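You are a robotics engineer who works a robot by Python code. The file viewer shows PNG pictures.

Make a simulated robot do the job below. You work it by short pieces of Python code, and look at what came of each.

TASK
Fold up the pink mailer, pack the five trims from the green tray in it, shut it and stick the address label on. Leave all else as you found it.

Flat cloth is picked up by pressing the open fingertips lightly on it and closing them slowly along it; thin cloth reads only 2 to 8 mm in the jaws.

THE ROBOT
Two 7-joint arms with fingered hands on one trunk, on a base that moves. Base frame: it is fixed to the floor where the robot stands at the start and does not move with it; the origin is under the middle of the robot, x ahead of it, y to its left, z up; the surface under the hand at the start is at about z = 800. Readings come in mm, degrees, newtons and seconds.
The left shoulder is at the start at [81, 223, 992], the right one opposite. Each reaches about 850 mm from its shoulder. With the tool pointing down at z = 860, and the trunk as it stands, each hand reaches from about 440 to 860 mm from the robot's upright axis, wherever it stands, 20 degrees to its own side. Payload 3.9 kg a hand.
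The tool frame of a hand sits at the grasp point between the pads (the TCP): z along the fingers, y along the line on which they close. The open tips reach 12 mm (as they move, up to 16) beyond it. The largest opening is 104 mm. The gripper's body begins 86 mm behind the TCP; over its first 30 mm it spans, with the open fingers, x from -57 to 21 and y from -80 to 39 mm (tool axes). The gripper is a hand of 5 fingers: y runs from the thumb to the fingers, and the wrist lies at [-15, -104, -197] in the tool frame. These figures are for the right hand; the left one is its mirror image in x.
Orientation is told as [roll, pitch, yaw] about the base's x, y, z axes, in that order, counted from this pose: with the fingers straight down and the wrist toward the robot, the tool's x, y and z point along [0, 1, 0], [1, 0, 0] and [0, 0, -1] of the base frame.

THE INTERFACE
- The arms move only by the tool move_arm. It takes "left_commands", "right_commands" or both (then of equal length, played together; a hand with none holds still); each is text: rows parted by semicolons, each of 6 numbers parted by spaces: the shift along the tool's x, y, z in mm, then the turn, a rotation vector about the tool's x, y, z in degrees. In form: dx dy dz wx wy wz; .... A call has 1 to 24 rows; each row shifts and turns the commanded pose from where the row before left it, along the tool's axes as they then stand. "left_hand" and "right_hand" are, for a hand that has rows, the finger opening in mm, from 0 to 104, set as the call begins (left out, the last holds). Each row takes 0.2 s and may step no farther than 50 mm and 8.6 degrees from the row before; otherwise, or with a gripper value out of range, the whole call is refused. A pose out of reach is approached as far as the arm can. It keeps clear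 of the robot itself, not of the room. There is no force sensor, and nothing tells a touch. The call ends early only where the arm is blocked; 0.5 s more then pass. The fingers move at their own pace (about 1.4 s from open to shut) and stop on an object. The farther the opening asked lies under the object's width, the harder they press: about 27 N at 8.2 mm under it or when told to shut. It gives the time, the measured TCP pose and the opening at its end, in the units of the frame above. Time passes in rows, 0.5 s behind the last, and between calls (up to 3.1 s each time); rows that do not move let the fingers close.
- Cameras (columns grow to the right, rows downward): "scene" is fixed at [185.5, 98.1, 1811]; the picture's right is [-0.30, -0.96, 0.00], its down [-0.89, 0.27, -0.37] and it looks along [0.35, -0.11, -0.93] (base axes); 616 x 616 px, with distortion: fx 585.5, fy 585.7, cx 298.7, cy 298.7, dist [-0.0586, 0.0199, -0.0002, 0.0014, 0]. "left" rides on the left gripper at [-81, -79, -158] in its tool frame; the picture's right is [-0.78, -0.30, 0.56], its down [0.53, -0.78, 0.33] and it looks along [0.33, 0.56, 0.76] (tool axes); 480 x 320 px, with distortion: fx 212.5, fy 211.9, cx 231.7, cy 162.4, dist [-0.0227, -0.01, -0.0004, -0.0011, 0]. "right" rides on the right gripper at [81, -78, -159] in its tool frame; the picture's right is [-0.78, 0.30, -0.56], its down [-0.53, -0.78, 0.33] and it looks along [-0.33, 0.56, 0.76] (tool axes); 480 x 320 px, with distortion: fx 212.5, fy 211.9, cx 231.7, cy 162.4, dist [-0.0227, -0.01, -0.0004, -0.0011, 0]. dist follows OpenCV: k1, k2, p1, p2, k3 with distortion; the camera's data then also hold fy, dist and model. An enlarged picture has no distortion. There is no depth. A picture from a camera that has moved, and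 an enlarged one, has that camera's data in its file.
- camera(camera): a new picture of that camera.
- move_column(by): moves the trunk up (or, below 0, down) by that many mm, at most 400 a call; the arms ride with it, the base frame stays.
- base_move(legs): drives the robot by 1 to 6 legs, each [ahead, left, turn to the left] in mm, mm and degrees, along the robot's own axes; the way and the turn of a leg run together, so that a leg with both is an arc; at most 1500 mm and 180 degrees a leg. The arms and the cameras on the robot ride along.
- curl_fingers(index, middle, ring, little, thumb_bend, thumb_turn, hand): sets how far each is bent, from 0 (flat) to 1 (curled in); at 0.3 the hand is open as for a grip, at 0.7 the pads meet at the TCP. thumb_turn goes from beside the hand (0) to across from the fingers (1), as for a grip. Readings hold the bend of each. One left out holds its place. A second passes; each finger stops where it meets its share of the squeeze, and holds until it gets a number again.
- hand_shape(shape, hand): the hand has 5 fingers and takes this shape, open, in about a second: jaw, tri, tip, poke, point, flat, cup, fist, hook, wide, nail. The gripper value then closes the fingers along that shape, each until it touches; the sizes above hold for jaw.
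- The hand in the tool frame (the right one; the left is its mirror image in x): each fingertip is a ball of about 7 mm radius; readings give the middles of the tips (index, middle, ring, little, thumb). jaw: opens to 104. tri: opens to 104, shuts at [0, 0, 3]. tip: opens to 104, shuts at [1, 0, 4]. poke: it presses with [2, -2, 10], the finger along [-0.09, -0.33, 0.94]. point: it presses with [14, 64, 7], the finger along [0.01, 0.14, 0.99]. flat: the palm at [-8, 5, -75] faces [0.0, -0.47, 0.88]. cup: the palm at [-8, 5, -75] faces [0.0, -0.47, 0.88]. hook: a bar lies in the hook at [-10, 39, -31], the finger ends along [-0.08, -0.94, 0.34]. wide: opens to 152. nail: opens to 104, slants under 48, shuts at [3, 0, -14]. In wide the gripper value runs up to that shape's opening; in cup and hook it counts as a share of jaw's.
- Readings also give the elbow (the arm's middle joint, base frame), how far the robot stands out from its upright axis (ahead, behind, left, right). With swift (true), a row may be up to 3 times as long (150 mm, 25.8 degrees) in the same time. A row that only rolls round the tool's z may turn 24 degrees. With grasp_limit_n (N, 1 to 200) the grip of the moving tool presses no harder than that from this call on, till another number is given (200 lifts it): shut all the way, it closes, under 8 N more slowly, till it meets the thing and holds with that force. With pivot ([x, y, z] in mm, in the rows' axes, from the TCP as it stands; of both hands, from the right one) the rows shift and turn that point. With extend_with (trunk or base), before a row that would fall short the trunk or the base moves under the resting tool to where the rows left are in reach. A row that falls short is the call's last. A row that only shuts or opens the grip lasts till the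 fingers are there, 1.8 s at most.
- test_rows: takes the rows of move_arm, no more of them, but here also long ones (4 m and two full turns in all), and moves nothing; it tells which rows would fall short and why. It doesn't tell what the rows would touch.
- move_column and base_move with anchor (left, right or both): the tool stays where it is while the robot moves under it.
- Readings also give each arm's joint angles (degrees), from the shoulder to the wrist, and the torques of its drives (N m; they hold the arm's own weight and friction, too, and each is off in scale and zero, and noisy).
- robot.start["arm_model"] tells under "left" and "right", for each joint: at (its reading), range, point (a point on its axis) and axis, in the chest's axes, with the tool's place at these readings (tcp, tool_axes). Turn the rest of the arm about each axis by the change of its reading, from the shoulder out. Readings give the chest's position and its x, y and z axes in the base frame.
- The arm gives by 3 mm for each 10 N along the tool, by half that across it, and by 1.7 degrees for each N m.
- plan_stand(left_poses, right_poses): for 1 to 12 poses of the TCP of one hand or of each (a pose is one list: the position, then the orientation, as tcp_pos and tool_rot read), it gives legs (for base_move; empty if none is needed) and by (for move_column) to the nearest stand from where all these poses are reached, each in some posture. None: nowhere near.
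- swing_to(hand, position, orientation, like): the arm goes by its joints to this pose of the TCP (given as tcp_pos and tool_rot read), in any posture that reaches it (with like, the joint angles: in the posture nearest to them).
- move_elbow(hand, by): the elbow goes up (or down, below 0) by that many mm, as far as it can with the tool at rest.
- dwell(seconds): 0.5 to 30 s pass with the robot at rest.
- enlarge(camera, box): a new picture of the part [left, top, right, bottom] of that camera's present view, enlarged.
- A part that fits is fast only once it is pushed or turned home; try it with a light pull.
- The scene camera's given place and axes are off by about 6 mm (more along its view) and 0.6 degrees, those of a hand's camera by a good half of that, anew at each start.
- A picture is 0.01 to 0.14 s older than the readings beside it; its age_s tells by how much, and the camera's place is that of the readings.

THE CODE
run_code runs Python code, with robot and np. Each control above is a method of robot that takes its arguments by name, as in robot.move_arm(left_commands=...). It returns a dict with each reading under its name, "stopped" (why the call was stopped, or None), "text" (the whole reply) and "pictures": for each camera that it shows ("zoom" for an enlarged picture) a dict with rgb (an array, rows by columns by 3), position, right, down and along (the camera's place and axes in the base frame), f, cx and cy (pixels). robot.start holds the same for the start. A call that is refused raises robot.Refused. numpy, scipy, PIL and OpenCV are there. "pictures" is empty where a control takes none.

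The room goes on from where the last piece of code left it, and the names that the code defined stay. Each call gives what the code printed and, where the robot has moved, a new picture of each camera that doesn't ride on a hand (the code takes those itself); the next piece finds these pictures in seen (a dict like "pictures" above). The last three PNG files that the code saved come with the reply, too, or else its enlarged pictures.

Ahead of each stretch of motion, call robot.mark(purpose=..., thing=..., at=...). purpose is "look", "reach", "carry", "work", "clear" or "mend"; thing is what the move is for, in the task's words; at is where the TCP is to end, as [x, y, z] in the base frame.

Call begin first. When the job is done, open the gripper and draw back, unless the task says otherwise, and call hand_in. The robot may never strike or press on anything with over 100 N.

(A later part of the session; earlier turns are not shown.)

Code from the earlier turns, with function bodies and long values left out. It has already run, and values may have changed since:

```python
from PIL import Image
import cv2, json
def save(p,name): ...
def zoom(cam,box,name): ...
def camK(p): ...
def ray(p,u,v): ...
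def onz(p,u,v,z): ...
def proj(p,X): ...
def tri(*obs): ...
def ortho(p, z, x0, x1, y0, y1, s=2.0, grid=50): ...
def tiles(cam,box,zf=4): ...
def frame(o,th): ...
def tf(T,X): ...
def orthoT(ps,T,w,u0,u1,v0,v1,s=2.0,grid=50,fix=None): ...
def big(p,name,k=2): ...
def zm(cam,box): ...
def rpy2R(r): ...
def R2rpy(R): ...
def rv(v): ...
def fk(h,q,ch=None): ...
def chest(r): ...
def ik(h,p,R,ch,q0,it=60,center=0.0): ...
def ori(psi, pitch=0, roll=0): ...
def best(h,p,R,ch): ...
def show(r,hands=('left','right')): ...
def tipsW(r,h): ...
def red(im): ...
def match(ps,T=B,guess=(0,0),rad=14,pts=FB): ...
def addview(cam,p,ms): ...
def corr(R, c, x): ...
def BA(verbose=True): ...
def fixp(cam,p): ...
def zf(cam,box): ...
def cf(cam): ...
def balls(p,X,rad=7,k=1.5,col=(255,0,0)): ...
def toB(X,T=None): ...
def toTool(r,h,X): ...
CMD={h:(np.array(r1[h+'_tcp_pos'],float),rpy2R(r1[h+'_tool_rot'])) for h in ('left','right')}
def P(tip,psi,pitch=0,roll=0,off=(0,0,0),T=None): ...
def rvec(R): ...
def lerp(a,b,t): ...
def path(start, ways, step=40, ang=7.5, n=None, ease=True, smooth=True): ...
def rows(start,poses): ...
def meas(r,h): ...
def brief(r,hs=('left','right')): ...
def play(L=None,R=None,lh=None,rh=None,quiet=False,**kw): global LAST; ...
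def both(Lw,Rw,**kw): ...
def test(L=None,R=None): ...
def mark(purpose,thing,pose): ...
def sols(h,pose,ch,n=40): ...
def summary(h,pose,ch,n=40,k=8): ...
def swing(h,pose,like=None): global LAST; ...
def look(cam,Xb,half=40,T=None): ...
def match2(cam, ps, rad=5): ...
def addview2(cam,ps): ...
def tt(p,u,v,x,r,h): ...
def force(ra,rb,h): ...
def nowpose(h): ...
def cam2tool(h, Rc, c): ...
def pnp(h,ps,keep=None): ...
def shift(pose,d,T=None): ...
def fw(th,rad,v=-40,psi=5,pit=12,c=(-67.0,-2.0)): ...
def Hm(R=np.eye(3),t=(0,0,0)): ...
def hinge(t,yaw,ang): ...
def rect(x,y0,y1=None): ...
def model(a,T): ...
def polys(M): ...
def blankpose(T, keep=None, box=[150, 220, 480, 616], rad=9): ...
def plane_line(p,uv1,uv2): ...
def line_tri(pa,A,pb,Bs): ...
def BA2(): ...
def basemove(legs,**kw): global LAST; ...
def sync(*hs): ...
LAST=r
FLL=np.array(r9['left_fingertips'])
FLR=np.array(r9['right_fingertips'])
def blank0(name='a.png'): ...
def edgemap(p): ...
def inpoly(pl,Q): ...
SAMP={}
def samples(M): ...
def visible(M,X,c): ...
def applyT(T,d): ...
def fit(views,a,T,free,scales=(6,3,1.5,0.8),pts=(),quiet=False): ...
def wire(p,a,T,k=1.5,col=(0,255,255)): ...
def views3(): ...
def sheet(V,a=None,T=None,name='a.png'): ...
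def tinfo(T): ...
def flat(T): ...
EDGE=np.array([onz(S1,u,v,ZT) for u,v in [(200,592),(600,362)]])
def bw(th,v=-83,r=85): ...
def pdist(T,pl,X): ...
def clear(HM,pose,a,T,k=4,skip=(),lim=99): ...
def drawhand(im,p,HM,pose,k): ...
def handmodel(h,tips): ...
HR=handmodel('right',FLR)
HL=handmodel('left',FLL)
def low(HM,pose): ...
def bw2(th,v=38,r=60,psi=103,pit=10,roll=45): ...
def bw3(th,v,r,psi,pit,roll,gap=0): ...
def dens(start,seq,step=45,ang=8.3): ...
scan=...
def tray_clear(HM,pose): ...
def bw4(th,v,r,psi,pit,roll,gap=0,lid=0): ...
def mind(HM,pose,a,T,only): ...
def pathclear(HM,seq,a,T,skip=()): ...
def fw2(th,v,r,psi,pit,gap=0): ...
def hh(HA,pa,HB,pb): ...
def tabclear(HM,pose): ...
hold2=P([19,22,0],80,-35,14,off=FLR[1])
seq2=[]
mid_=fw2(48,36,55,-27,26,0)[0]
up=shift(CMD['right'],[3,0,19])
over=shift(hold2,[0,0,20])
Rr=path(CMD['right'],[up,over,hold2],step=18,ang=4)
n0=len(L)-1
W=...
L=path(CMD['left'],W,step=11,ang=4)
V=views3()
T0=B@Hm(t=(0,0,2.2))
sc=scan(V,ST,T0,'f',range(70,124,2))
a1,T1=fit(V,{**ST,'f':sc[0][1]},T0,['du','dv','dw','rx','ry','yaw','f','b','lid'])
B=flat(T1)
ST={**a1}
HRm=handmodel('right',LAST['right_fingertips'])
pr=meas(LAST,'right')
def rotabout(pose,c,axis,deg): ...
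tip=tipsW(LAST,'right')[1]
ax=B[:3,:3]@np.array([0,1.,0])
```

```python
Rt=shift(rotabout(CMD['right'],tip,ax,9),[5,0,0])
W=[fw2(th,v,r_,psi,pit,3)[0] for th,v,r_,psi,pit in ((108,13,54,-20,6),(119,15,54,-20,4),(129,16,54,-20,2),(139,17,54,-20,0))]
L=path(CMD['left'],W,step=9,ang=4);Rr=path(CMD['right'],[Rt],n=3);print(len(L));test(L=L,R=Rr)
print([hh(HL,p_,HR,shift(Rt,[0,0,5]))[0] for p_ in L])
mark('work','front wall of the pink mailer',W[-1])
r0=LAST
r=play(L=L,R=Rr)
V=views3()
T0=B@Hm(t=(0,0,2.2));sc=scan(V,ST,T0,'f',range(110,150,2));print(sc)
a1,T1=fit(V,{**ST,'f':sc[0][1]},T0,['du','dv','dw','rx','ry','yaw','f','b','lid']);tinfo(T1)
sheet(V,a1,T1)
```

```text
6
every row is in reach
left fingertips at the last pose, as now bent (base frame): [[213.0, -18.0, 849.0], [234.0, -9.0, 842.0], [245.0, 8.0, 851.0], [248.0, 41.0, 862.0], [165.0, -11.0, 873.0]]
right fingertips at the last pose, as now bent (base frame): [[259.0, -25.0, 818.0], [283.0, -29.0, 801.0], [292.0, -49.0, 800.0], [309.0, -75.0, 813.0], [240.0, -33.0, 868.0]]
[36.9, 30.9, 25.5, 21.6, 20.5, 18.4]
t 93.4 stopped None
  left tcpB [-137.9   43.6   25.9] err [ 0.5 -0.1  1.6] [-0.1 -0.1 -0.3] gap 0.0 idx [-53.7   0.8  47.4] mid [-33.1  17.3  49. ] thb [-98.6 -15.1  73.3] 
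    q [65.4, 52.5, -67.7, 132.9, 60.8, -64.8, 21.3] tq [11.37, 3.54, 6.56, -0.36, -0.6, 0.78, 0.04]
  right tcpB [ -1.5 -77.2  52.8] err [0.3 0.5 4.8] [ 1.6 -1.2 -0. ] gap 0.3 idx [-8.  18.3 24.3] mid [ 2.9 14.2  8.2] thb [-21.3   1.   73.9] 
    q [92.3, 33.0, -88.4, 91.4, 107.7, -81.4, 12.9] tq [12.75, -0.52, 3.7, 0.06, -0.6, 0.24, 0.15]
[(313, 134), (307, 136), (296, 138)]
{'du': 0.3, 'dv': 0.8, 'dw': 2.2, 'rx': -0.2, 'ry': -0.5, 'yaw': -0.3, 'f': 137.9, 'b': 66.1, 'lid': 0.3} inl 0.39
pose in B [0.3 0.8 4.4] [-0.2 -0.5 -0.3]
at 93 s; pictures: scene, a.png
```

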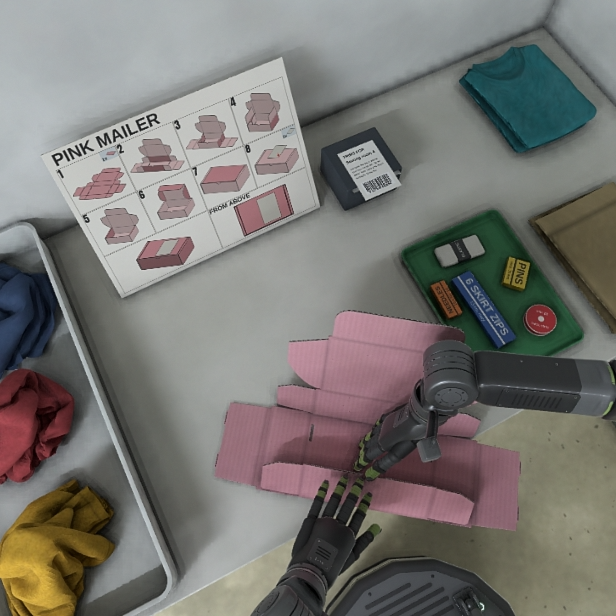

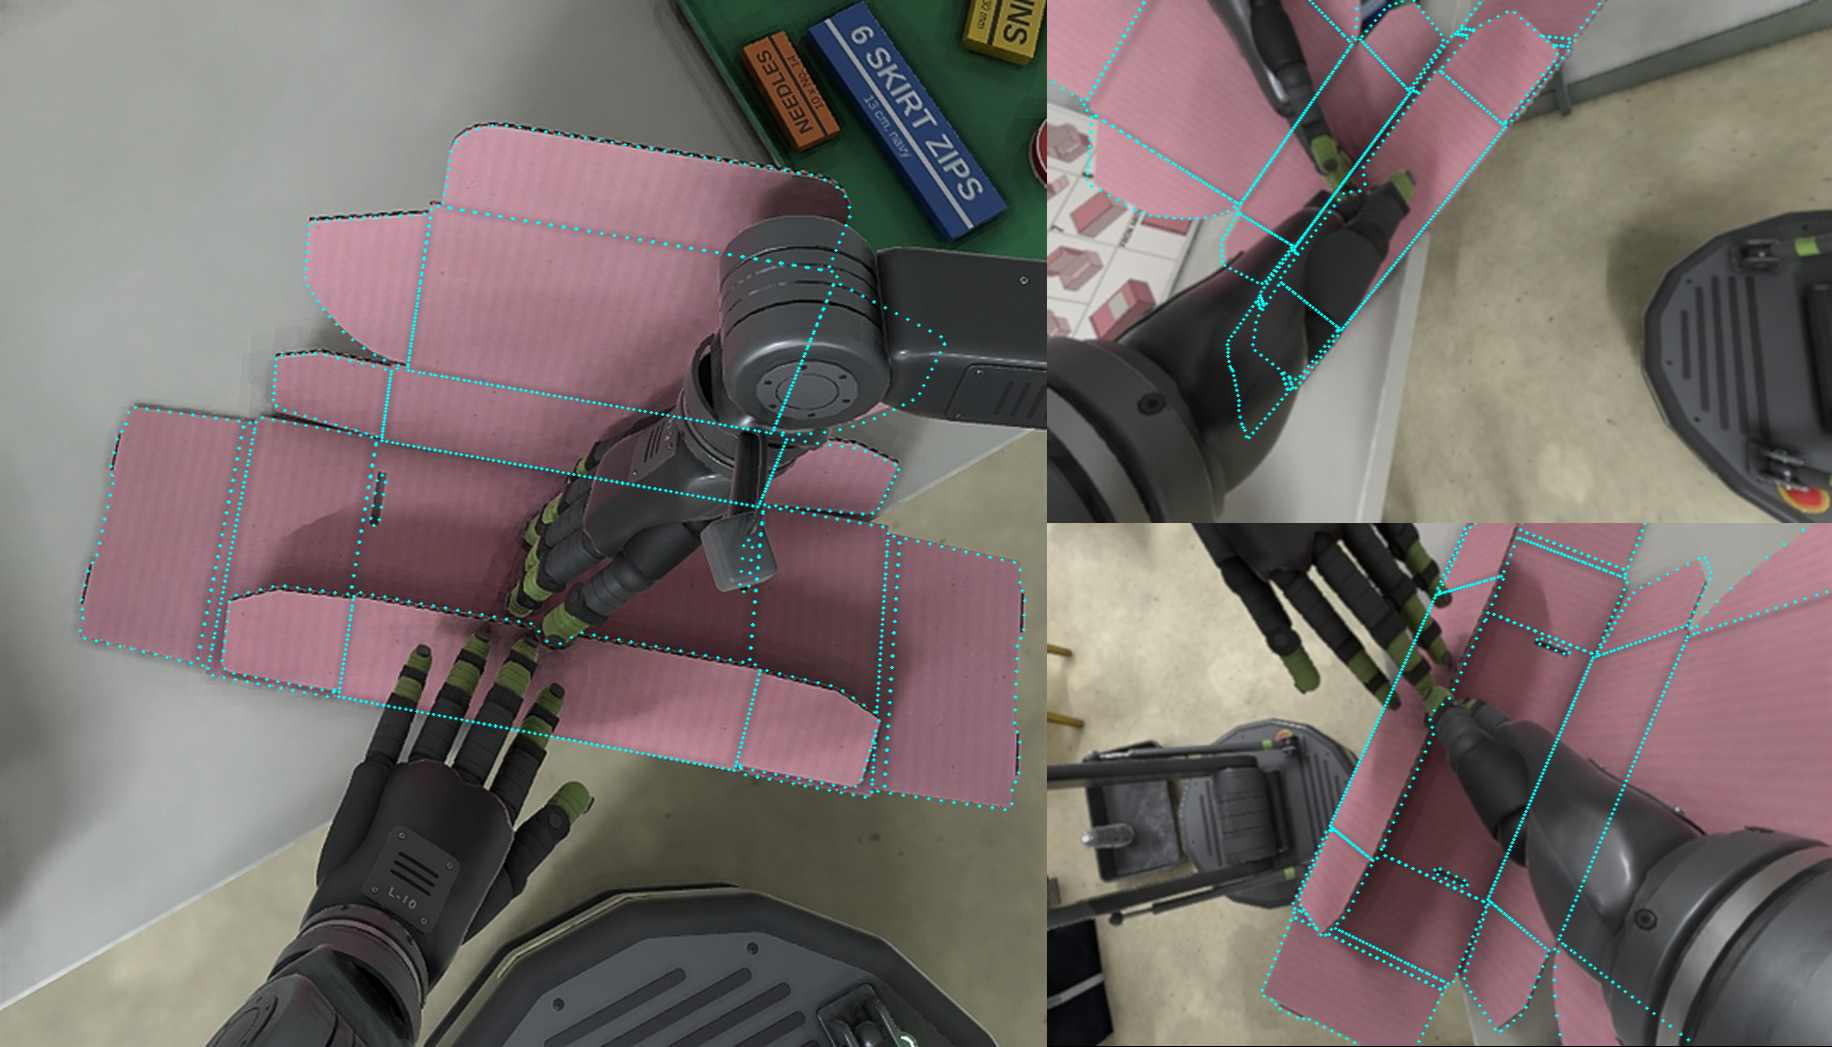

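```python
B=flat(T1);ST={**a1,'f':69,'b':64,'lid':3}
print(toB(EDGE), np.degrees(np.arctan2(B[1,0],B[0,0])),B[:3,3])
ch=chest(LAST);qR=LAST['right_joint angles'];qL=LAST['left_joint angles']
UP={**ST,'f':90,'b':91,'lid':5,'oR':90,'sR':45,'iR':45,'eFR':90,'eBR':90}
allp=[k for k in SAMP if not k.startswith('slot') and k!='base']
res=[]
for psi in (-30,-45,-60,-75,-90):
  for pit in (-25,-35,-45):
    for roll in (0,-8,-16):
        ps=P([0,5,8],psi,pit,roll,off=FLL[1])
        c=min(mind(HL,ps,ST,B,allp),mind(HL,ps,UP,B,allp))
        q,e,m,pts=ik('left',*ps,ch,qL,center=0.3)
        print(psi,pit,roll,c,q.round(),round(e,1),round(m),toB(ps[0]+FLL@ps[1].T)[:,2].round())
```

```text
[[-238.2  232.     0. ]
 [ 249.  -388.8    0. ]] -27.010179862696845 [259.3 -42.3 801.3]
-30 -25 0 (-5.5, 'th2', 'f') [ 85.  31. -80. 108.  79. -85.  10.] 0.0 30 [14.  8. 15. 34. 53.]
-30 -25 -8 (2.3, 'th3', 'f') [ 84.  31. -79. 102.  88. -84.   4.] 0.0 31 [17.  8. 12. 28. 60.]
-30 -25 -16 (9.8, 'th2', 'f') [ 84.  31. -78.  95.  95. -85.  -2.] 0.0 30 [20.  8.  9. 21. 66.]
-30 -35 0 (4.0, 'th3', 'iR') [ 93.  24. -86. 100.  86. -91.  11.] 0.0 24 [16.  8. 16. 38. 58.]
-30 -35 -8 (8.7, 'th3', 'iR') [ 92.  24. -85.  94.  93. -91.   4.] 0.0 24 [19.  8. 13. 31. 65.]
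-30 -35 -16 (13.7, 'th3', 'iR') [ 91.  24. -84.  86. 100. -92.  -2.] 0.0 23 [22.  8. 10. 24. 71.]
-30 -45 0 (-2.8, 'th3', 'iR') [100.  16. -93.  91.  94. -95.  10.] 0.0 20 [18.  8. 17. 40. 62.]
-30 -45 -8 (3.5, 'th3', 'iR') [ 98.  16. -92.  84.  99. -96.   2.] 0.0 19 [21.  8. 14. 34. 68.]
-30 -45 -16 (-12.4, 'wrist', 'tuck') [ 97.  15. -91.  76. 105. -98.  -5.] 0.0 17 [23.  8. 10. 27. 74.]
-45 -25 0 (-4.3, 'th2', 'f') [ 87.  31. -81. 102.  84. -84. -11.] 0.0 31 [14.  8. 15. 34. 53.]
-45 -25 -8 (1.1, 'th3', 'f') [ 87.  29. -81.  94.  92. -85. -16.] 0.0 30 [17.  8. 12. 28. 60.]
-45 -25 -16 (9.0, 'th3', 'f') [ 87.  27. -81.  85. 100. -88. -21.] 0.0 27 [20.  8.  9. 21. 66.]
-45 -35 0 (3.1, 'th3', 'f') [ 94.  23. -87.  97.  87. -90.  -8.] 0.0 25 [16.  8. 16. 38. 58.]
-45 -35 -8 (11.6, 'th3', 'f') [ 94.  22. -87.  88.  95. -92. -14.] 0.0 23 [19.  8. 13. 31. 65.]
-45 -35 -16 (7.0, 'wrist', 'tuck') [ 93.  19. -88.  78. 102. -94. -21.] 0.0 21 [22.  8. 10. 24. 71.]
-45 -45 0 (9.0, 'th3', 'iR') [100.  15. -94.  89.  92. -95.  -7.] 0.0 20 [18.  8. 17. 40. 62.]
-45 -45 -8 (-6.2, 'wrist', 'tuck') [100.  14. -94.  80.  99. -97. -14.] 0.0 18 [21.  8. 14. 34. 68.]
-45 -45 -16 (-31.8, 'wrist', 'tuck') [  99.   11.  -95.   70.  105. -100.  -22.] 0.0 15 [23.  8. 10. 27. 74.]
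-60 -25 0 (-5.5, 'th2', 'f') [ 88.  28. -82.  95.  88. -84. -31.] 0.0 31 [14.  8. 15. 34. 53.]
-60 -25 -8 (3.4, 'th3', 'f') [ 89.  25. -83.  85.  96. -88. -35.] 0.0 27 [17.  8. 12. 28. 60.]
-60 -25 -16 (12.0, 'th3', 'f') [ 90.  21. -85.  75. 103. -92. -40.] 0.0 23 [20.  8.  9. 21. 66.]
-60 -35 0 (1.7, 'th3', 'f') [ 94.  22. -88.  92.  88. -90. -26.] 0.0 25 [16.  8. 16. 38. 58.]
-60 -35 -8 (5.8, 'wrist', 'tuck') [ 95.  19. -89.  82.  96. -93. -32.] 0.0 22 [19.  8. 13. 31. 65.]
-60 -35 -16 (-16.9, 'wrist', 'tuck') [ 95.  14. -91.  70. 103. -97. -39.] 0.0 18 [22.  8. 10. 24. 71.]
-60 -45 0 (8.4, 'th3', 'f') [100.  15. -94.  88.  90. -94. -23.] 0.0 21 [18.  8. 17. 40. 62.]
-60 -45 -8 (-16.5, 'wrist', 'tuck') [101.  11. -96.  77.  97. -97. -31.] 0.0 18 [21.  8. 14. 34. 68.]
-60 -45 -16 (-35.0, 'wrist', 'tuck') [ 100.    7.  -98.   65.  103. -101.  -39.] 0.0 14 [23.  8. 10. 27. 74.]
-75 -25 0 (0.3, 'th2', 'f') [ 89.  25. -83.  86.  92. -86. -50.] 0.0 29 [14.  8. 15. 34. 53.]
-75 -25 -8 (9.1, 'th3', 'f') [ 91.  20. -85.  76.  98. -91. -54.] 0.0 24 [17.  8. 12. 28. 60.]
-75 -25 -16 (-3.0, 'flange', 'flL') [ 92.  14. -88.  64. 104. -96. -58.] 0.0 19 [20.  8.  9. 21. 66.]
-75 -35 0 (3.8, 'th3', 'f') [ 95.  20. -88.  87.  89. -90. -44.] 0.0 25 [16.  8. 16. 38. 58.]
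-75 -35 -8 (-14.8, 'wrist', 'tuck') [ 96.  15. -91.  76.  96. -94. -50.] 0.0 21 [19.  8. 13. 31. 65.]
-75 -35 -16 (-35.4, 'wrist', 'tuck') [ 97.   9. -94.  63. 102. -99. -56.] 0.0 16 [22.  8. 10. 24. 71.]
-75 -45 0 (7.0, 'th3', 'f') [100.  14. -94.  86.  88. -93. -39.] 0.0 22 [18.  8. 17. 40. 62.]
-75 -45 -8 (-25.5, 'wrist', 'tuck') [101.   9. -97.  74.  95. -97. -46.] 0.0 18 [21.  8. 14. 34. 68.]
-75 -45 -16 (-29.5, 'flange', 'tuck') [ 101.    3.  -99.   61.  101. -101.  -54.] 0.0 14 [23.  8. 10. 27. 74.]
-90 -25 0 (9.5, 'th3', 'f') [ 90.  20. -84.  77.  94. -88. -69.] 0.0 27 [14.  8. 15. 34. 53.]
-90 -25 -8 (-11.4, 'wrist', 'tuck') [ 93.  14. -87.  66.  99. -94. -72.] 0.0 21 [17.  8. 12. 28. 60.]
-90 -25 -16 (-29.0, 'flange', 'flL') [  94.    6.  -91.   52.  103. -100.  -77.] 0.0 15 [20.  8.  9. 21. 66.]
-90 -35 0 (0.9, 'wrist', 'tuck') [ 95.  17. -88.  81.  90. -90. -61.] 0.0 25 [16.  8. 16. 38. 58.]
-90 -35 -8 (-34.2, 'wrist', 'tuck') [ 97.  11. -92.  70.  95. -95. -66.] 0.0 20 [19.  8. 13. 31. 65.]
-90 -35 -16 (-29.0, 'flange', 'lid') [  98.    3.  -96.   56.  100. -100.  -72.] 0.0 15 [22.  8. 10. 24. 71.]
-90 -45 0 (3.1, 'wrist', 'tuck') [100.  13. -93.  84.  86. -92. -55.] 0.0 23 [18.  8. 17. 40. 62.]
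-90 -45 -8 (-32.6, 'wrist', 'tuck') [101.   7. -97.  72.  92. -96. -61.] 0.0 19 [21.  8. 14. 34. 68.]
-90 -45 -16 (-28.4, 'flange', 'lid') [ 101.   -1. -100.   59.   97. -101.  -69.] 0.0 14 [23.  8. 10. 27. 74.]
at 93 s; pictures: none, as the robot has not moved
```

```python
def touch(TIPS,R,a,panel,xy,gap=0,idx=(0,1,2),T=None,r=7.0,side=-1):
    T=B if T is None else T
    Tp=model(a,T)[panel][0];n=side*Tp[:3,2];X=np.array(TIPS)[list(idx)]@R.T;i=np.argmin(X@n)
    return (tf(Tp,[xy[0],xy[1],0])+n*(r+0.9+gap)-X[i],R),idx[i]
def Rb(psi,pit,roll=0): return B[:3,:3]@ori(psi,pit,roll)
hold3=P([2,12,-0.5],-55,-28,-14,off=FLL[1]);h3c=shift(hold3,[0,0,8])
print(mind(HL,h3c,ST,B,allp),mind(HL,h3c,UP,B,allp),toB(h3c[0]+FLL@h3c[1].T).round())
M=model(ST,B);print('eBR',toB(tf(M['eBR'][0],[45,30,0])),'eFR',toB(tf(M['eFR'][0],[45,-30,0])))
def earpath(h,ear,specs,st,idx):
    TI,HM=(FLR,HR) if h=='right' else (FLL,HL);sg={'eFL':1,'eFR':-1,'eBL':-1,'eBR':1}[ear];out=[];q=LAST[h+'_joint angles']
    for ph,rho,hh_,psi,pit,roll,gap in specs:
        a={**st,ear:ph};ps,i=touch(TI,Rb(psi,pit,roll),a,ear,(rho,sg*hh_),gap,idx);q,e,m,_=ik(h,*ps,chest(LAST),q,center=0.3)
        print(ph,'f',i,toB(ps[0]+TI[i]@ps[1].T).round(),'ear',mind(HM,ps,a,B,[ear])[:2],'oth',mind(HM,ps,a,B,[k for k in allp+['base'] if k!=ear]),'q',q.round(),round(e,1),round(m),'tray',tray_clear(HM,ps),'hh',hh(HM,ps,HL,h3c)[0] if h=='right' else '');out.append(ps)
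    return out
EB=earpath('right','eBR',[(-6,42,32,90,-8,0,12),(15,44,32,90,-8,0,0),(40,46,30,90,-8,0,0),(65,48,30,88,-8,0,0),(90,48,30,84,-8,0,0),(115,46,30,78,-8,0,0),(140,46,30,70,-8,0,0)],ST,(0,1,2))
EF=earpath('right','eFR',[(0,42,32,75,-8,0,12),(15,44,32,75,-8,0,0),(40,46,30,78,-8,0,0),(65,48,30,82,-8,0,0),(90,48,30,86,-8,0,0),(115,46,30,90,-8,0,0),(140,46,30,92,-8,0,0)],{**ST,'eBR':70},(0,1,2,3))
```

```text
(35.7, 'th3', 'f') (12.9, 'th3', 'f') [[-19.  10.  19.]
 [  2.  12.   8.]
 [ 18.  30.   9.]
 [ 30.  58.  23.]
 [-47.  15.  66.]]
eBR [  86.1 -150.1   26.1] eFR [ -79.8 -150.3   29. ]
-6 f 0 [ 105. -145.   19.] ear (1.7, 'idx2') oth (31.8, 'idx3', 'oR') q [ 83.  76. -86. 115.  91. -55. -18.] 0.0 29 tray 27.3 hh 175.0
15 f 0 [  80. -150.   31.] ear (-0.9, 'idx2') oth (24.5, 'idx3', 'oR') q [ 82.  78. -84. 121.  90. -56. -14.] 0.0 23 tray None hh 168.1
40 f 0 [  61. -146.   38.] ear (0.5, 'idx3') oth (23.9, 'mid3', 'b') q [ 82.  78. -82. 125.  88. -57.  -9.] 0.0 19 tray None hh 158.1
65 f 0 [  46. -133.   46.] ear (0.5, 'idx3') oth (17.5, 'mid3', 'b') q [ 81.  77. -81. 129.  84. -58.  -1.] 0.0 15 tray None hh 142.6
90 f 1 [  39. -113.   49.] ear (0.5, 'mid3') oth (23.4, 'lit3', 'flR') q [ 82.  74. -80. 136.  77. -62.  15.] 0.0 8 tray None hh 124.0
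115 f 1 [ 42. -93.  48.] ear (0.5, 'mid3') oth (17.3, 'lit3', 'flR') q [ 81.  69. -79. 137.  70. -65.  28.] 0.0 7 tray None hh 105.5
140 f 2 [ 50. -75.  44.] ear (0.5, 'ring3') oth (22.4, 'lit3', 'b') q [ 81.  58. -81. 138.  59. -72.  47.] 0.0 6 tray None hh 67.0
0 f 3 [ -99. -147.   24.] ear (12.5, 'lit3') oth (29.5, 'lit3', 'oR') q [  79.   47. -106.  144.   31.  -87.   77.] 140.2 0 tray None hh 149.0
15 f 3 [ -77. -150.   32.] ear (0.5, 'lit3') oth (17.8, 'ring3', 'f') q [  80.   54. -101.  144.   36.  -82.   70.] 136.0 0 tray None hh 138.3
40 f 3 [ -58. -146.   37.] ear (0.5, 'lit3') oth (8.1, 'ring3', 'f') q [ 81.  60. -96. 144.  43. -75.  61.] 114.8 0 tray None hh 127.9
65 f 1 [ -42. -133.   43.] ear (0.5, 'mid3') oth (31.2, 'idx3', 'f') q [ 87.  76. -91. 144.  64. -63.  35.] 72.0 0 tray None hh 133.6
90 f 1 [ -35. -113.   46.] ear (0.5, 'mid3') oth (22.8, 'lit3', 'eBR') q [ 87.  72. -88. 144.  68. -63.  29.] 30.6 0 tray None hh 114.1
115 f 0 [-38. -93.  45.] ear (0.5, 'idx3') oth (1.1, 'lit2', 'eBR') q [ 85.  67. -86. 139.  71. -61.  21.] 0.0 5 tray None hh 83.1
140 f 0 [-46. -75.  42.] ear (0.5, 'idx3') oth (13.8, 'th3', 'f') q [ 84.  62. -85. 137.  71. -62.  21.] 0.0 7 tray None hh 64.1
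at 93 s; pictures: none, as the robot has not moved
```

```python
JO=np.array([[6,59,3],[-11,59,4],[-28,60,0],[-43,57,-19],[0,-60,2.]]);JS=np.array([[6,7,4],[-11,7,4],[-27,8,0],[-42,10,-12],[0,-8,3.]])
def tipsJ(g,h='right'): return (JS+(JO-JS)*g/104)*np.array([1 if h=='right' else -1,1,1])
_HJ={}
def HJ(g,h='right'):
    k=(round(g),h)
    if k not in _HJ: _HJ[k]=handmodel(h,tipsJ(g,h))
    return _HJ[k]
def wingpose(o,tau,g,pit,x=50,uu=0,gap=0,st=None,S='R',psi=None,roll=0,verbose=True):
    h='right' if S=='R' else 'left';st=ST if st is None else st
    a={**st,'o'+S:o,'s'+S:tau/2,'i'+S:tau/2};psi=(90 if S=='R' else -90) if psi is None else psi
    R=Rb(psi,pit,roll);TI=tipsJ(g,h)
    ps,i=touch(TI,R,a,'i'+S,(x,uu if S=='R' else -uu),gap,(1,))
    Tp=model(a,B)['i'+S][0];d=mind(HJ(g,h),ps,a,B,['i'+S])
    if verbose: print(o,tau,g,pit,'tips',toB(ps[0]+TI[[1,4]]@R.T).round().tolist(),'inner',d[:2],'outer',mind(HJ(g,h),ps,a,B,['o'+S,'s'+S]),'oth',mind(HJ(g,h),ps,a,B,[k for k in allp+['base'] if k not in('i'+S,'o'+S,'s'+S)]),'tab',tabclear(HJ(g,h),ps),'hh',hh(HJ(g,h),ps,HL,h3c)[0] if S=='R' else '')
    return ps
S2={**ST,'eFR':88,'eBR':88};S3={**S2,'f':88,'b':88}
WP=[wingpose(o,t,g,p_,st=s_) for o,t,g,p_,s_ in ((0,0,104,80,S2),(30,0,104,75,S2),(60,5,104,68,S2),(90,10,104,60,S2),(92,45,90,52,S2),(92,90,70,32,S2),(90,135,45,8,S3),(90,165,20,0,S3),(90,180,8,0,S3))]
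def chestAt(ur,vr,hd,dz=0):
    o=tf(B,[ur,vr,0]);yaw=np.degrees(np.arctan2(B[1,0],B[0,0]))+hd;b=LAST['robot x, y, heading'];c,Rc=chest(LAST);D=rv([0,0,yaw-b[2]])
    return np.r_[o[:2],0]+D@(c-np.r_[b[:2],0])+[0,0,dz],D@Rc
print(toB([*LAST['robot x, y, heading'][:2],0]))
def margins(h,poses,ch,q0):
    q=q0;out=[]
    for ps in poses:
        q,e,m,_=ik(h,*ps,ch,q,center=0.3);out.append(round(m) if e<1 else -round(e))
    return out
for ur,vr,hd in ((-480,-254,35),(-480,-150,25),(-520,-150,25),(-520,-100,15),(-560,-100,20),(-560,-50,10),(-520,-50,20),(-480,-50,20),(-480,0,10),(-520,0,0)):
    c_=chestAt(ur,vr,hd);print(ur,vr,hd,'L',margins('left',[hold3],c_,qL),'R',margins('right',EB[::2]+EF[::2],c_,qR),margins('right',WP,c_,qR))
```

```text
0 0 104 80 tips [[0.0, -233.0, -7.0], [-11.0, -256.0, -124.0]] inner (-8.0, 'mid3') outer (43.2, 'mid3', 'sR') oth (99,) tab (82.1, 'ring3') hh 232.2
30 0 104 75 tips [[0.0, -220.0, 57.0], [-11.0, -253.0, -58.0]] inner (-3.9, 'mid2') outer (43.2, 'mid3', 'sR') oth (99,) tab (93.2, 'ring3') hh 221.0
60 5 104 68 tips [[-0.0, -173.0, 108.0], [-11.0, -220.0, -2.0]] inner (0.5, 'mid3') outer (43.2, 'mid3', 'sR') oth (69.9, 'idx3', 'eFR') tab (93.3, 'th3') hh 182.7
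90 10 104 60 tips [[0.0, -107.0, 126.0], [-11.0, -168.0, 24.0]] inner (0.5, 'mid3') outer (43.2, 'mid3', 'sR') oth (49.5, 'idx3', 'eFR') tab (65.4, 'th3') hh 126.4
92 45 90 52 tips [[-0.0, -72.0, 115.0], [-11.0, -138.0, 34.0]] inner (0.5, 'mid3') outer (23.1, 'th3', 'oR') oth (22.5, 'th3', 'eFR') tab (52.9, 'th3') hh 91.4
92 90 70 32 tips [[-0.0, -51.0, 80.0], [-11.0, -124.0, 36.0]] inner (0.5, 'mid3') outer (9.0, 'th3', 'oR') oth (8.5, 'th3', 'eFR') tab (47.7, 'th3') hh 60.3
90 135 45 8 tips [[-0.0, -61.0, 42.0], [-11.0, -121.0, 35.0]] inner (0.5, 'mid3') outer (4.9, 'th3', 'oR') oth (5.5, 'th3', 'eFR') tab (35.7, 'mid3') hh 53.4
90 165 20 0 tips [[-0.0, -81.0, 24.0], [-11.0, -116.0, 25.0]] inner (0.5, 'mid3') outer (0.2, 'th3', 'oR') oth (0.8, 'th3', 'eFR') tab (18.3, 'mid3') hh 56.6
90 180 8 0 tips [[-0.0, -94.0, 20.0], [-11.0, -117.0, 21.0]] inner (0.5, 'mid3') outer (0.8, 'th3', 'oR') oth (1.4, 'th3', 'eFR') tab (16.5, 'mid3') hh 63.1
[-390.5 -254.4 -801.3]
-480 -254 35 L [21] R [50, 39, 26, 22, -56, -7, 12, 23] [18, 32, 37, 30, 28, 26, 30, 32, 31]
-480 -150 25 L [25] R [50, 44, 29, 21, -75, -9, 14, 23] [13, 26, 35, 36, 32, 28, 28, 30, 29]
-520 -150 25 L [24] R [47, 48, 38, 29, -15, 6, 23, 31] [15, 24, 33, 42, 41, 37, 37, 35, 38]
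-520 -100 15 L [26] R [41, 42, 46, 35, 4, 12, 30, 38] [7, 18, 28, 37, 41, 43, 36, 35, 37]
-560 -100 20 L [24] R [39, 41, 46, 40, 8, 17, 35, 43] [-16, 16, 26, 35, 39, 41, 36, 34, 37]
-560 -50 10 L [27] R [31, 35, 41, 48, 15, 25, 44, 43] [-32, -1035, -941, -788, -709, -573, -477, -459, -459]
-520 -50 20 L [27] R [41, 43, 42, 30, 1, 10, 27, 33] [0, 12, 23, 32, 37, 40, 36, 35, 37]
-480 -50 20 L [28] R [45, 46, 33, 21, -52, 2, 18, 24] [6, 15, 24, 34, 38, 31, 29, 29, 29]
-480 0 10 L [29] R [39, 40, 42, 29, 2, 10, 27, 32] [-43, 9, 20, 29, 34, 38, 35, 34, 36]
-520 0 0 L [29] R [29, 33, 39, 47, 16, 25, 42, 41] [-41, -5, 17, 27, 31, 35, 33, 33, 35]
at 93 s; pictures: none, as the robot has not moved
```

```python
tgt=tf(B,[-530,-115,0])[:2];hd=np.degrees(np.arctan2(B[1,0],B[0,0]))+16;print(tgt,hd)
print([ (k,LAST[k]) for k in LAST if 'stands' in k or 'out' in k])
ims=[]
for cam in ('right','left'):
    p=cf(cam);im=cv2.resize(np.ascontiguousarray(p['rgb']),None,fx=2,fy=2,interpolation=cv2.INTER_CUBIC)
    for c,col in ((LAST['robot x, y, heading'][:2],(255,255,0)),(tgt,(255,0,0))):
        X=np.array([[c[0]+330*np.cos(t),c[1]+330*np.sin(t),100] for t in np.linspace(0,2*np.pi,90)])
        k=(X-p['position'])@p['along']>0.4*np.linalg.norm(X-p['position'],axis=1)
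        for uv in proj(p,X[k]) if k.any() else []: cv2.circle(im,(int(uv[0]*2),int(uv[1]*2)),2,col,-1)
    ims.append(im)
Image.fromarray(np.hstack(ims)).save('a.png')
```

```text
[-265.1   95.9] -11.010179862696845
[("left joints allow a turn about the tool's z of", [210.0, -120.0]), ("right joints allow a turn about the tool's z of", [140.0, -80.0]), ('stands out', [565.0, 414.0, 544.0, 451.0])]
at 93 s; pictures: a.png
```

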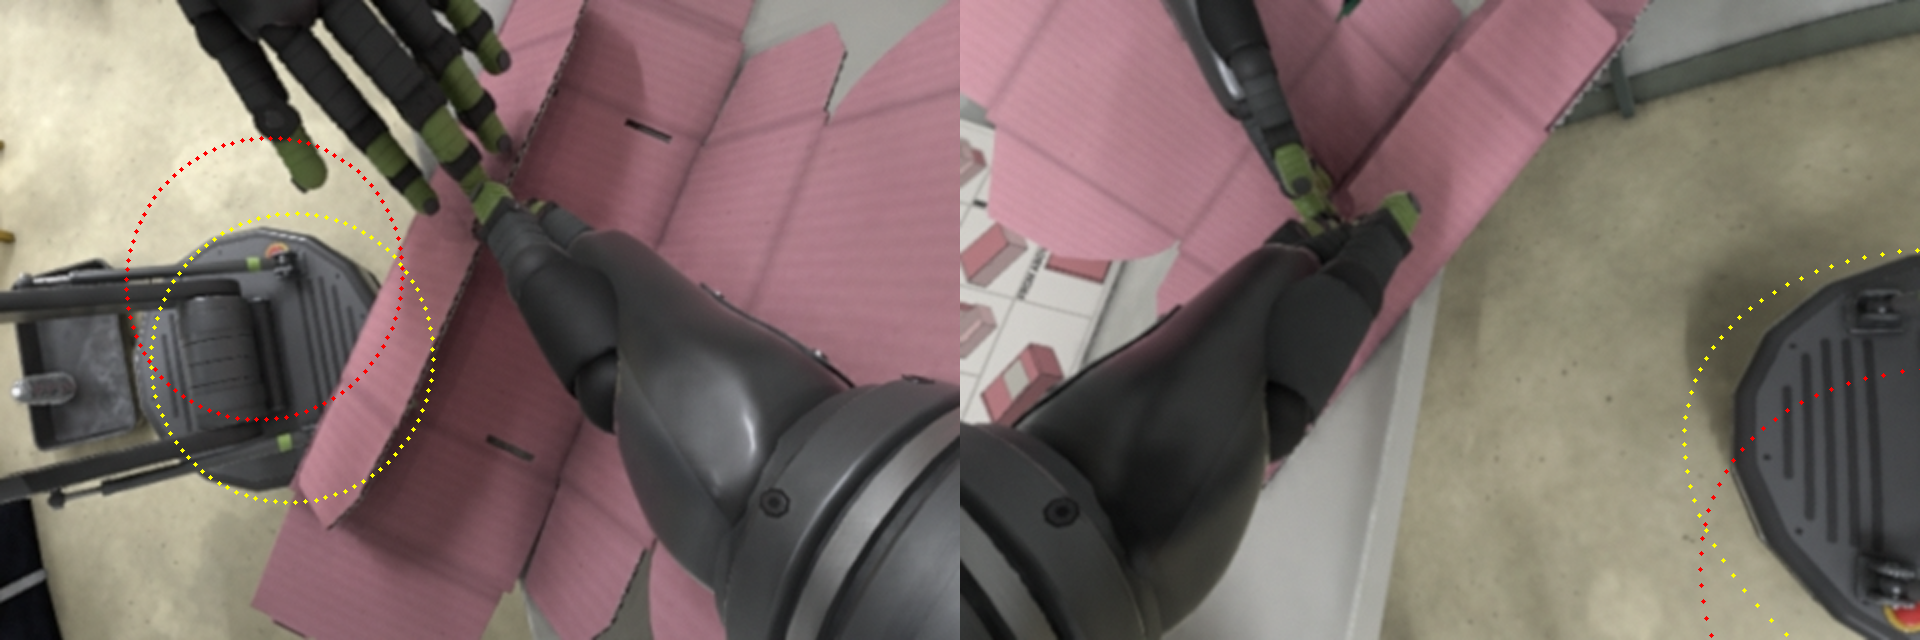

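```python
p=zf('right',[0,90,150,290]);big(p,'a.png',2);print(p['rgb'].shape)
PR_floor=p
p2=zf('right',[0,0,240,160]);big(p2,'b.png',2)
pf=cf('right')
for uv in ((65,134),(68,212),(20,223),(8,150),(50,130),(67,175),(3,118),(0,72),(18,255),(30,318)):
    print(uv,[onz(pf,*uv,z)[:2].round() for z in (0,100,300)])
print(LAST['robot x, y, heading'])
```

```text
(320, 480, 3)
(65, 134) [array([-673.,  158.]), array([-587.,  135.]), array([-414.,   87.])]
(68, 212) [array([-660., -248.]), array([-575., -233.]), array([-405., -204.])]
(20, 223) [array([-939., -300.]), array([-827., -280.]), array([-604., -240.])]
(8, 150) [array([-1012.,    93.]), array([-893.,   75.]), array([-656.,   40.])]
(50, 130) [array([-759.,  185.]), array([-664.,  159.]), array([-476.,  106.])]
(67, 175) [array([-662.,  -57.]), array([-577.,  -61.]), array([-407.,  -67.])]
(3, 118) [array([-1049.,   273.]), array([-927.,  238.]), array([-683.,  169.])]
(0, 72) [array([-1085.,   541.]), array([-960.,  481.]), array([-709.,  360.])]
(18, 255) [array([-958., -469.]), array([-844., -433.]), array([-618., -361.])]
(30, 318) [array([-909., -805.]), array([-800., -738.]), array([-583., -602.])]
[-204.1, -91.7, 8.7]
at 93 s; pictures: a.png, b.png
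```

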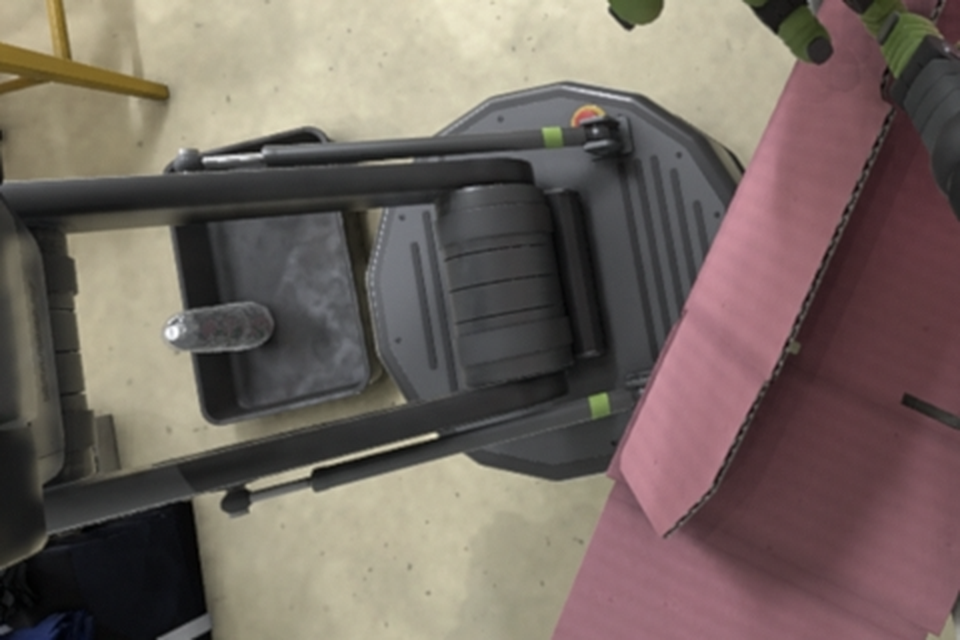

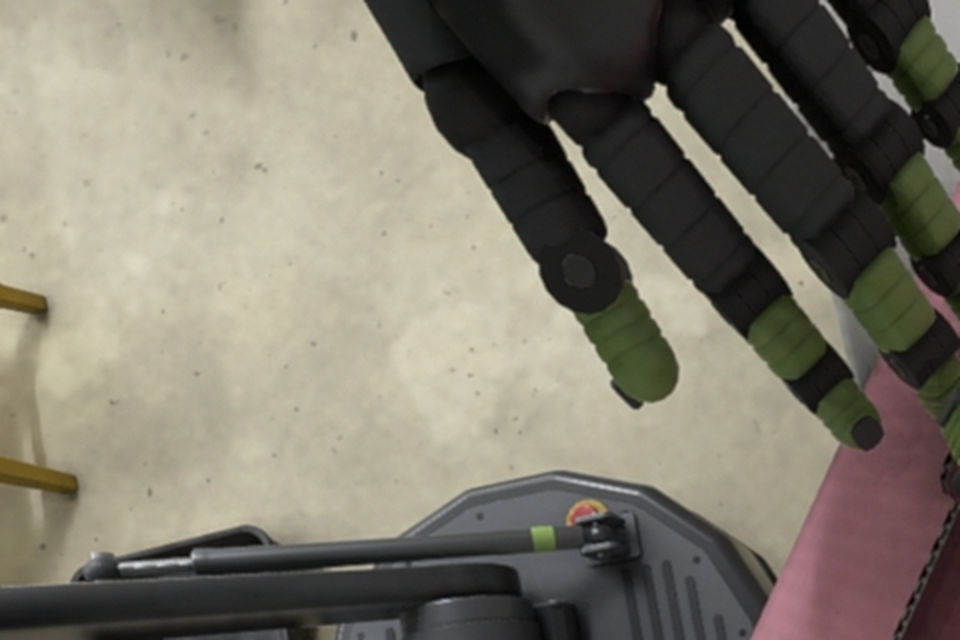

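```python
p=PR_floor;print(p['position'])
for nm,uv in (('near bottom',(365,215)),('near bottom',(381,368)),('near rim',(343,212)),('near rim',(367,375)),('far rim',(168,170)),('far rim',(203,415)),('far bottom in',(212,222)),('far bottom in',(240,410)),('rim corner L',(318,128)),('bottle top',(172,333)),('bottle foot',(255,322)),('base rear',(368,290)),('base left',(565,83)),('base right',(560,478)),('base rl',(440,135)),('base rr',(470,457))):
    print(nm,[onz(p,uv[0]/2,uv[1]/2,z)[:2].round().tolist() for z in (0,60,100,150,200,250)])
```

```text
[ 232.   -91.9 1050.1]
near bottom [[-667.0, 31.0], [-615.0, 24.0], [-581.0, 19.0], [-538.0, 13.0], [-495.0, 8.0], [-453.0, 2.0]]
near bottom [[-640.0, -230.0], [-590.0, -222.0], [-557.0, -217.0], [-516.0, -210.0], [-474.0, -204.0], [-433.0, -197.0]]
near rim [[-706.0, 38.0], [-652.0, 31.0], [-616.0, 26.0], [-572.0, 20.0], [-527.0, 13.0], [-482.0, 7.0]]
near rim [[-665.0, -241.0], [-613.0, -232.0], [-579.0, -226.0], [-537.0, -219.0], [-494.0, -212.0], [-451.0, -205.0]]
far rim [[-1021.0, 128.0], [-949.0, 115.0], [-901.0, 107.0], [-842.0, 97.0], [-782.0, 86.0], [-722.0, 76.0]]
far rim [[-953.0, -296.0], [-886.0, -284.0], [-840.0, -277.0], [-784.0, -267.0], [-728.0, -257.0], [-671.0, -247.0]]
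far bottom in [[-940.0, 33.0], [-873.0, 26.0], [-828.0, 21.0], [-772.0, 15.0], [-717.0, 9.0], [-661.0, 3.0]]
far bottom in [[-888.0, -290.0], [-824.0, -279.0], [-781.0, -271.0], [-728.0, -262.0], [-675.0, -252.0], [-621.0, -243.0]]
rim corner L [[-750.0, 187.0], [-694.0, 171.0], [-656.0, 160.0], [-610.0, 147.0], [-563.0, 134.0], [-516.0, 120.0]]
bottle top [[-1010.0, -155.0], [-939.0, -151.0], [-892.0, -149.0], [-833.0, -146.0], [-773.0, -143.0], [-714.0, -140.0]]
bottle foot [[-862.0, -143.0], [-799.0, -140.0], [-758.0, -138.0], [-706.0, -135.0], [-654.0, -133.0], [-601.0, -131.0]]
base rear [[-662.0, -97.0], [-611.0, -97.0], [-577.0, -97.0], [-534.0, -97.0], [-492.0, -96.0], [-449.0, -96.0]]
base left [[-312.0, 240.0], [-281.0, 221.0], [-260.0, 208.0], [-234.0, 192.0], [-209.0, 176.0], [-183.0, 161.0]]
base right [[-336.0, -423.0], [-303.0, -404.0], [-282.0, -392.0], [-255.0, -376.0], [-228.0, -360.0], [-201.0, -344.0]]
base rl [[-533.0, 162.0], [-489.0, 148.0], [-460.0, 138.0], [-424.0, 126.0], [-387.0, 114.0], [-351.0, 102.0]]
base rr [[-488.0, -383.0], [-447.0, -367.0], [-420.0, -356.0], [-385.0, -342.0], [-351.0, -328.0], [-317.0, -314.0]]
at 93 s; pictures: none, as the robot has not moved
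```

```python
tgt=np.array([-252,100.]);hd=-11.0;b0=LAST['robot x, y, heading']
d=rv([0,0,-b0[2]])[:2,:2]@(tgt-b0[:2]);turn=hd-b0[2]
# leg is an arc: chord = R(turn/2) * way * sinc
way=rv([0,0,-turn/2])[:2,:2]@d/np.sinc(np.radians(turn/2)/np.pi);print(d,way,turn)
W=[fw2(th,17,54,-20,pit,g)[0] for th,pit,g in ((142,0,2),(122,2,3),(100,3,3),(80,2,3),(68,0,8))]
Lup=P([-105,22,105],-30,-12,-5,off=FLL[1])
L=[W[0]]+path(W[0],W[1:]+[shift(W[-1],[-8,0,25]),Lup],step=22,ang=6)
Rup=P([5,-115,115],85,-18,5,off=FLR[1])
Rr=[CMD['right']]*4+path(CMD['right'],[shift(CMD['right'],[0,-8,30]),P([8,-50,95],82,-26,10,off=FLR[1]),Rup],step=32,ang=7)
print(len(L),len(Rr));test(L=L,R=Rr)
print('R',[c[0] for c in pathclear(HR,Rr,ST,B,skip=('base',))]);print('L',[c[0] for c in pathclear(HL,L,ST,B,skip=('base',))])
def ride(ps,f):
    D=rv([0,0,turn*f]);o0=np.r_[b0[:2],0];o1=np.r_[b0[:2]+(tgt-b0[:2])*f,0];return o1+D@(ps[0]-o0),D@ps[1]
for f in (0.25,0.5,0.75,1): print(f,mind(HL,ride(Lup,f),ST,B,allp),mind(HR,ride(Rup,f),ST,B,allp),toB(ride(Lup,f)[0]+ride(Lup,f)[1]@FLL[1]).round(),toB(ride(Rup,f)[0]+ride(Rup,f)[1]@FLR[1]).round())
```

```text
[-18.4 196.7] [-52.  191.6] -19.7
10 11
left hand would fall short: row 6 (row 6: joint 4 at its end (1 is at the shoulder); short by 10.0 mm and 0.0 degrees; another posture of the arm reaches the last pose; with extend_with the robot looks for a place from which the rows are in reach)
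left fingertips at the last pose, as now bent (base frame): [[153.0, 24.0, 912.0], [178.0, 25.0, 909.0], [192.0, 44.0, 910.0], [202.0, 72.0, 925.0], [113.0, 35.0, 947.0]]
right fingertips at the last pose, as now bent (base frame): [[190.0, -144.0, 926.0], [204.0, -151.0, 913.0], [228.0, -164.0, 922.0], [239.0, -192.0, 938.0], [152.0, -156.0, 962.0]]
R [7.5, 7.5, 7.5, 7.5, 15.1, 28.2, 41.2, 53.2, 59.1, 60.9, 61.6]
L [-3.8, -4.8, -5.0, -6.4, 5.3, 9.6, 14.6, 21.6, 31.0, 35.1]
0.25 (38.7, 'mid3', 'f') (73.9, 'idx3', 'f') [-115.   34.  105.] [ -17. -112.  115.]
0.5 (43.5, 'ring3', 'f') (59.9, 'idx3', 'f') [-127.   44.  105.] [ -42. -110.  115.]
0.75 (50.7, 'ring3', 'f') (48.6, 'mid3', 'f') [-141.   52.  105.] [ -70. -109.  115.]
1 (61.5, 'ring3', 'f') (44.0, 'mid3', 'f') [-158.   59.  105.] [-101. -107.  115.]
at 93 s; pictures: scene
```

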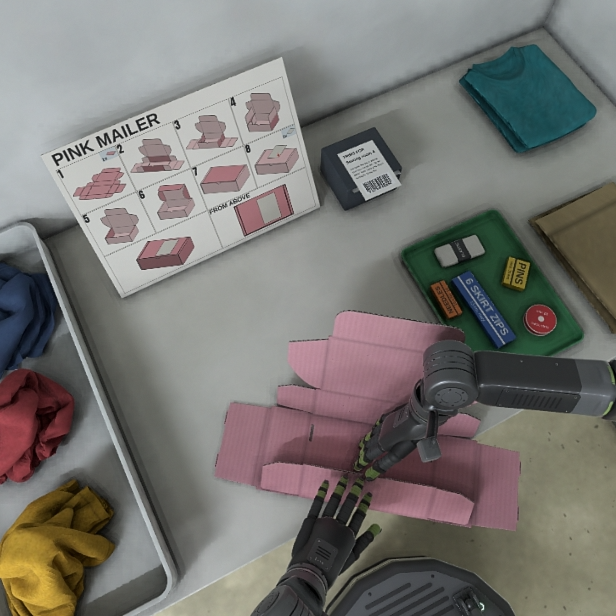

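```python
W=[fw2(th,17,r_,-20,pit,g)[0] for th,r_,pit,g in ((142,54,0,2),(122,55,-4,3),(100,56,-10,3),(80,57,-15,3),(68,58,-18,7))]
Lup=P([-100,22,100],-28,-24,-5,off=FLL[1])
L=[W[0]]+path(W[0],W[1:]+[shift(W[-1],[-5,0,22]),Lup],step=22,ang=6)
print('L',[c[0] for c in pathclear(HL,L,ST,B,skip=('base',))],[hh(HL,a_,HR,b_)[0] for a_,b_ in zip(L+[L[-1]]*3,Rr)])
a_={'left_commands':rows(CMD['left'],L+[L[-1]]*(len(Rr)-len(L))),'right_commands':rows(CMD['right'],Rr+[Rr[-1]]*(len(L)-len(Rr)))}
t=robot.test_rows(**a_)['text'];print(t[:200])
if t.startswith('every'):
    mark('clear','front wall of the pink mailer',Lup)
    r=play(L=L,R=Rr)
    if not r['stopped']:
        mark('reach','right ears of the pink mailer',ride(Rup,1))
        basemove([[float(way[0]),float(way[1]),float(turn)]]);sync('left','right');brief(LAST)
        V=views3()
        T0=B@Hm(t=(0,0,2.2));sc=scan(V,ST,T0,'f',range(50,90,2));print(sc)
        a1,T1=fit(V,{**ST,'f':sc[0][1]},T0,['du','dv','dw','rx','ry','yaw','f','b','lid','eFR','eBR']);tinfo(T1)
        sheet(V,a1,T1)
```

```text
L [-3.8, -1.3, -0.9, -2.2, -7.2, 5.4, 10.7, 15.8, 24.8, 29.0] [16.6, 17.8, 23.6, 36.6, 60.8, 85.6, 95.7, 105.2, 121.0, 143.4, 152.7]
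every row is in reach
left fingertips at the last pose, as now bent (base frame): [[158.0, 20.0, 909.0], [183.0, 22.0, 904.0], [197.0, 41.0, 906.0], [208.0, 67.0, 925.0], [123.0, 24.0, 950.0]]
right f
t 96.9 stopped None
  left tcpB [-195.3   64.4  125.7] err [ 1.3  0.1 -0. ] [-0.2 -0.1 -0.1] gap 0.0 idx [-117.8    8.9  108.2] mid [-106.4   26.8   96.1] thb [-150.7   -4.1  149.3] 
    q [86.0, 46.4, -63.4, 124.7, 95.9, -95.5, 14.4] tq [12.45, 1.69, 6.61, -1.61, 0.1, 0.28, -0.08]
  right tcpB [ -13.3 -220.9  129.6] err [ 0.7 -0.1 -0.4] [-0.1  0.2 -0.1] gap 0.3 idx [ -16.2 -121.3  122.8] mid [   4.7 -117.9  111.9] thb [ -44.  -149.4  159.9] 
    q [105.6, 66.1, -84.4, 133.2, 100.2, -77.8, 19.7] tq [10.57, -1.79, 5.79, -0.97, -0.08, 0.63, 0.02]
base [-204.0, -91.7, 8.7] -> [-253.3, 101.9, -11.3] None
t 99.0 stopped None
  left tcpB [-230.5  130.6  126.3] err [0. 0. 0.] [0. 0. 0.] gap 0.0 idx [-176.6   52.   108.9] mid [-157.2   61.3   97.7] thb [-212.    51.   149.9] 
    q [86.0, 46.4, -63.4, 124.6, 95.9, -95.5, 14.3] tq [12.42, 1.63, 6.33, -1.35, 0.08, 0.35, -0.08]
  right tcpB [-156.6 -200.6  130.6] err [0. 0. 0.] [0. 0. 0.] gap 0.3 idx [-125.1 -106.   123.7] mid [-104.3 -110.   112.7] thb [-160.9 -122.8  160.7] 
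    q [105.6, 66.1, -84.4, 133.2, 100.2, -77.8, 19.8] tq [11.18, -1.73, 5.88, -0.96, -0.1, 0.59, 0.01]
[(-31, 74), (-59, 70), (-62, 72)]
{'du': 6.8, 'dv': 0.6, 'dw': -4.3, 'rx': -0.6, 'ry': -3.0, 'yaw': -0.7, 'f': 72.5, 'b': 61.6, 'lid': 3.3, 'eFR': 0.2, 'eBR': -3.8} inl 0.36
pose in B [ 6.8  0.6 -2.1] [-0.6 -3.  -0.7]
at 99 s; pictures: scene, a.png
```

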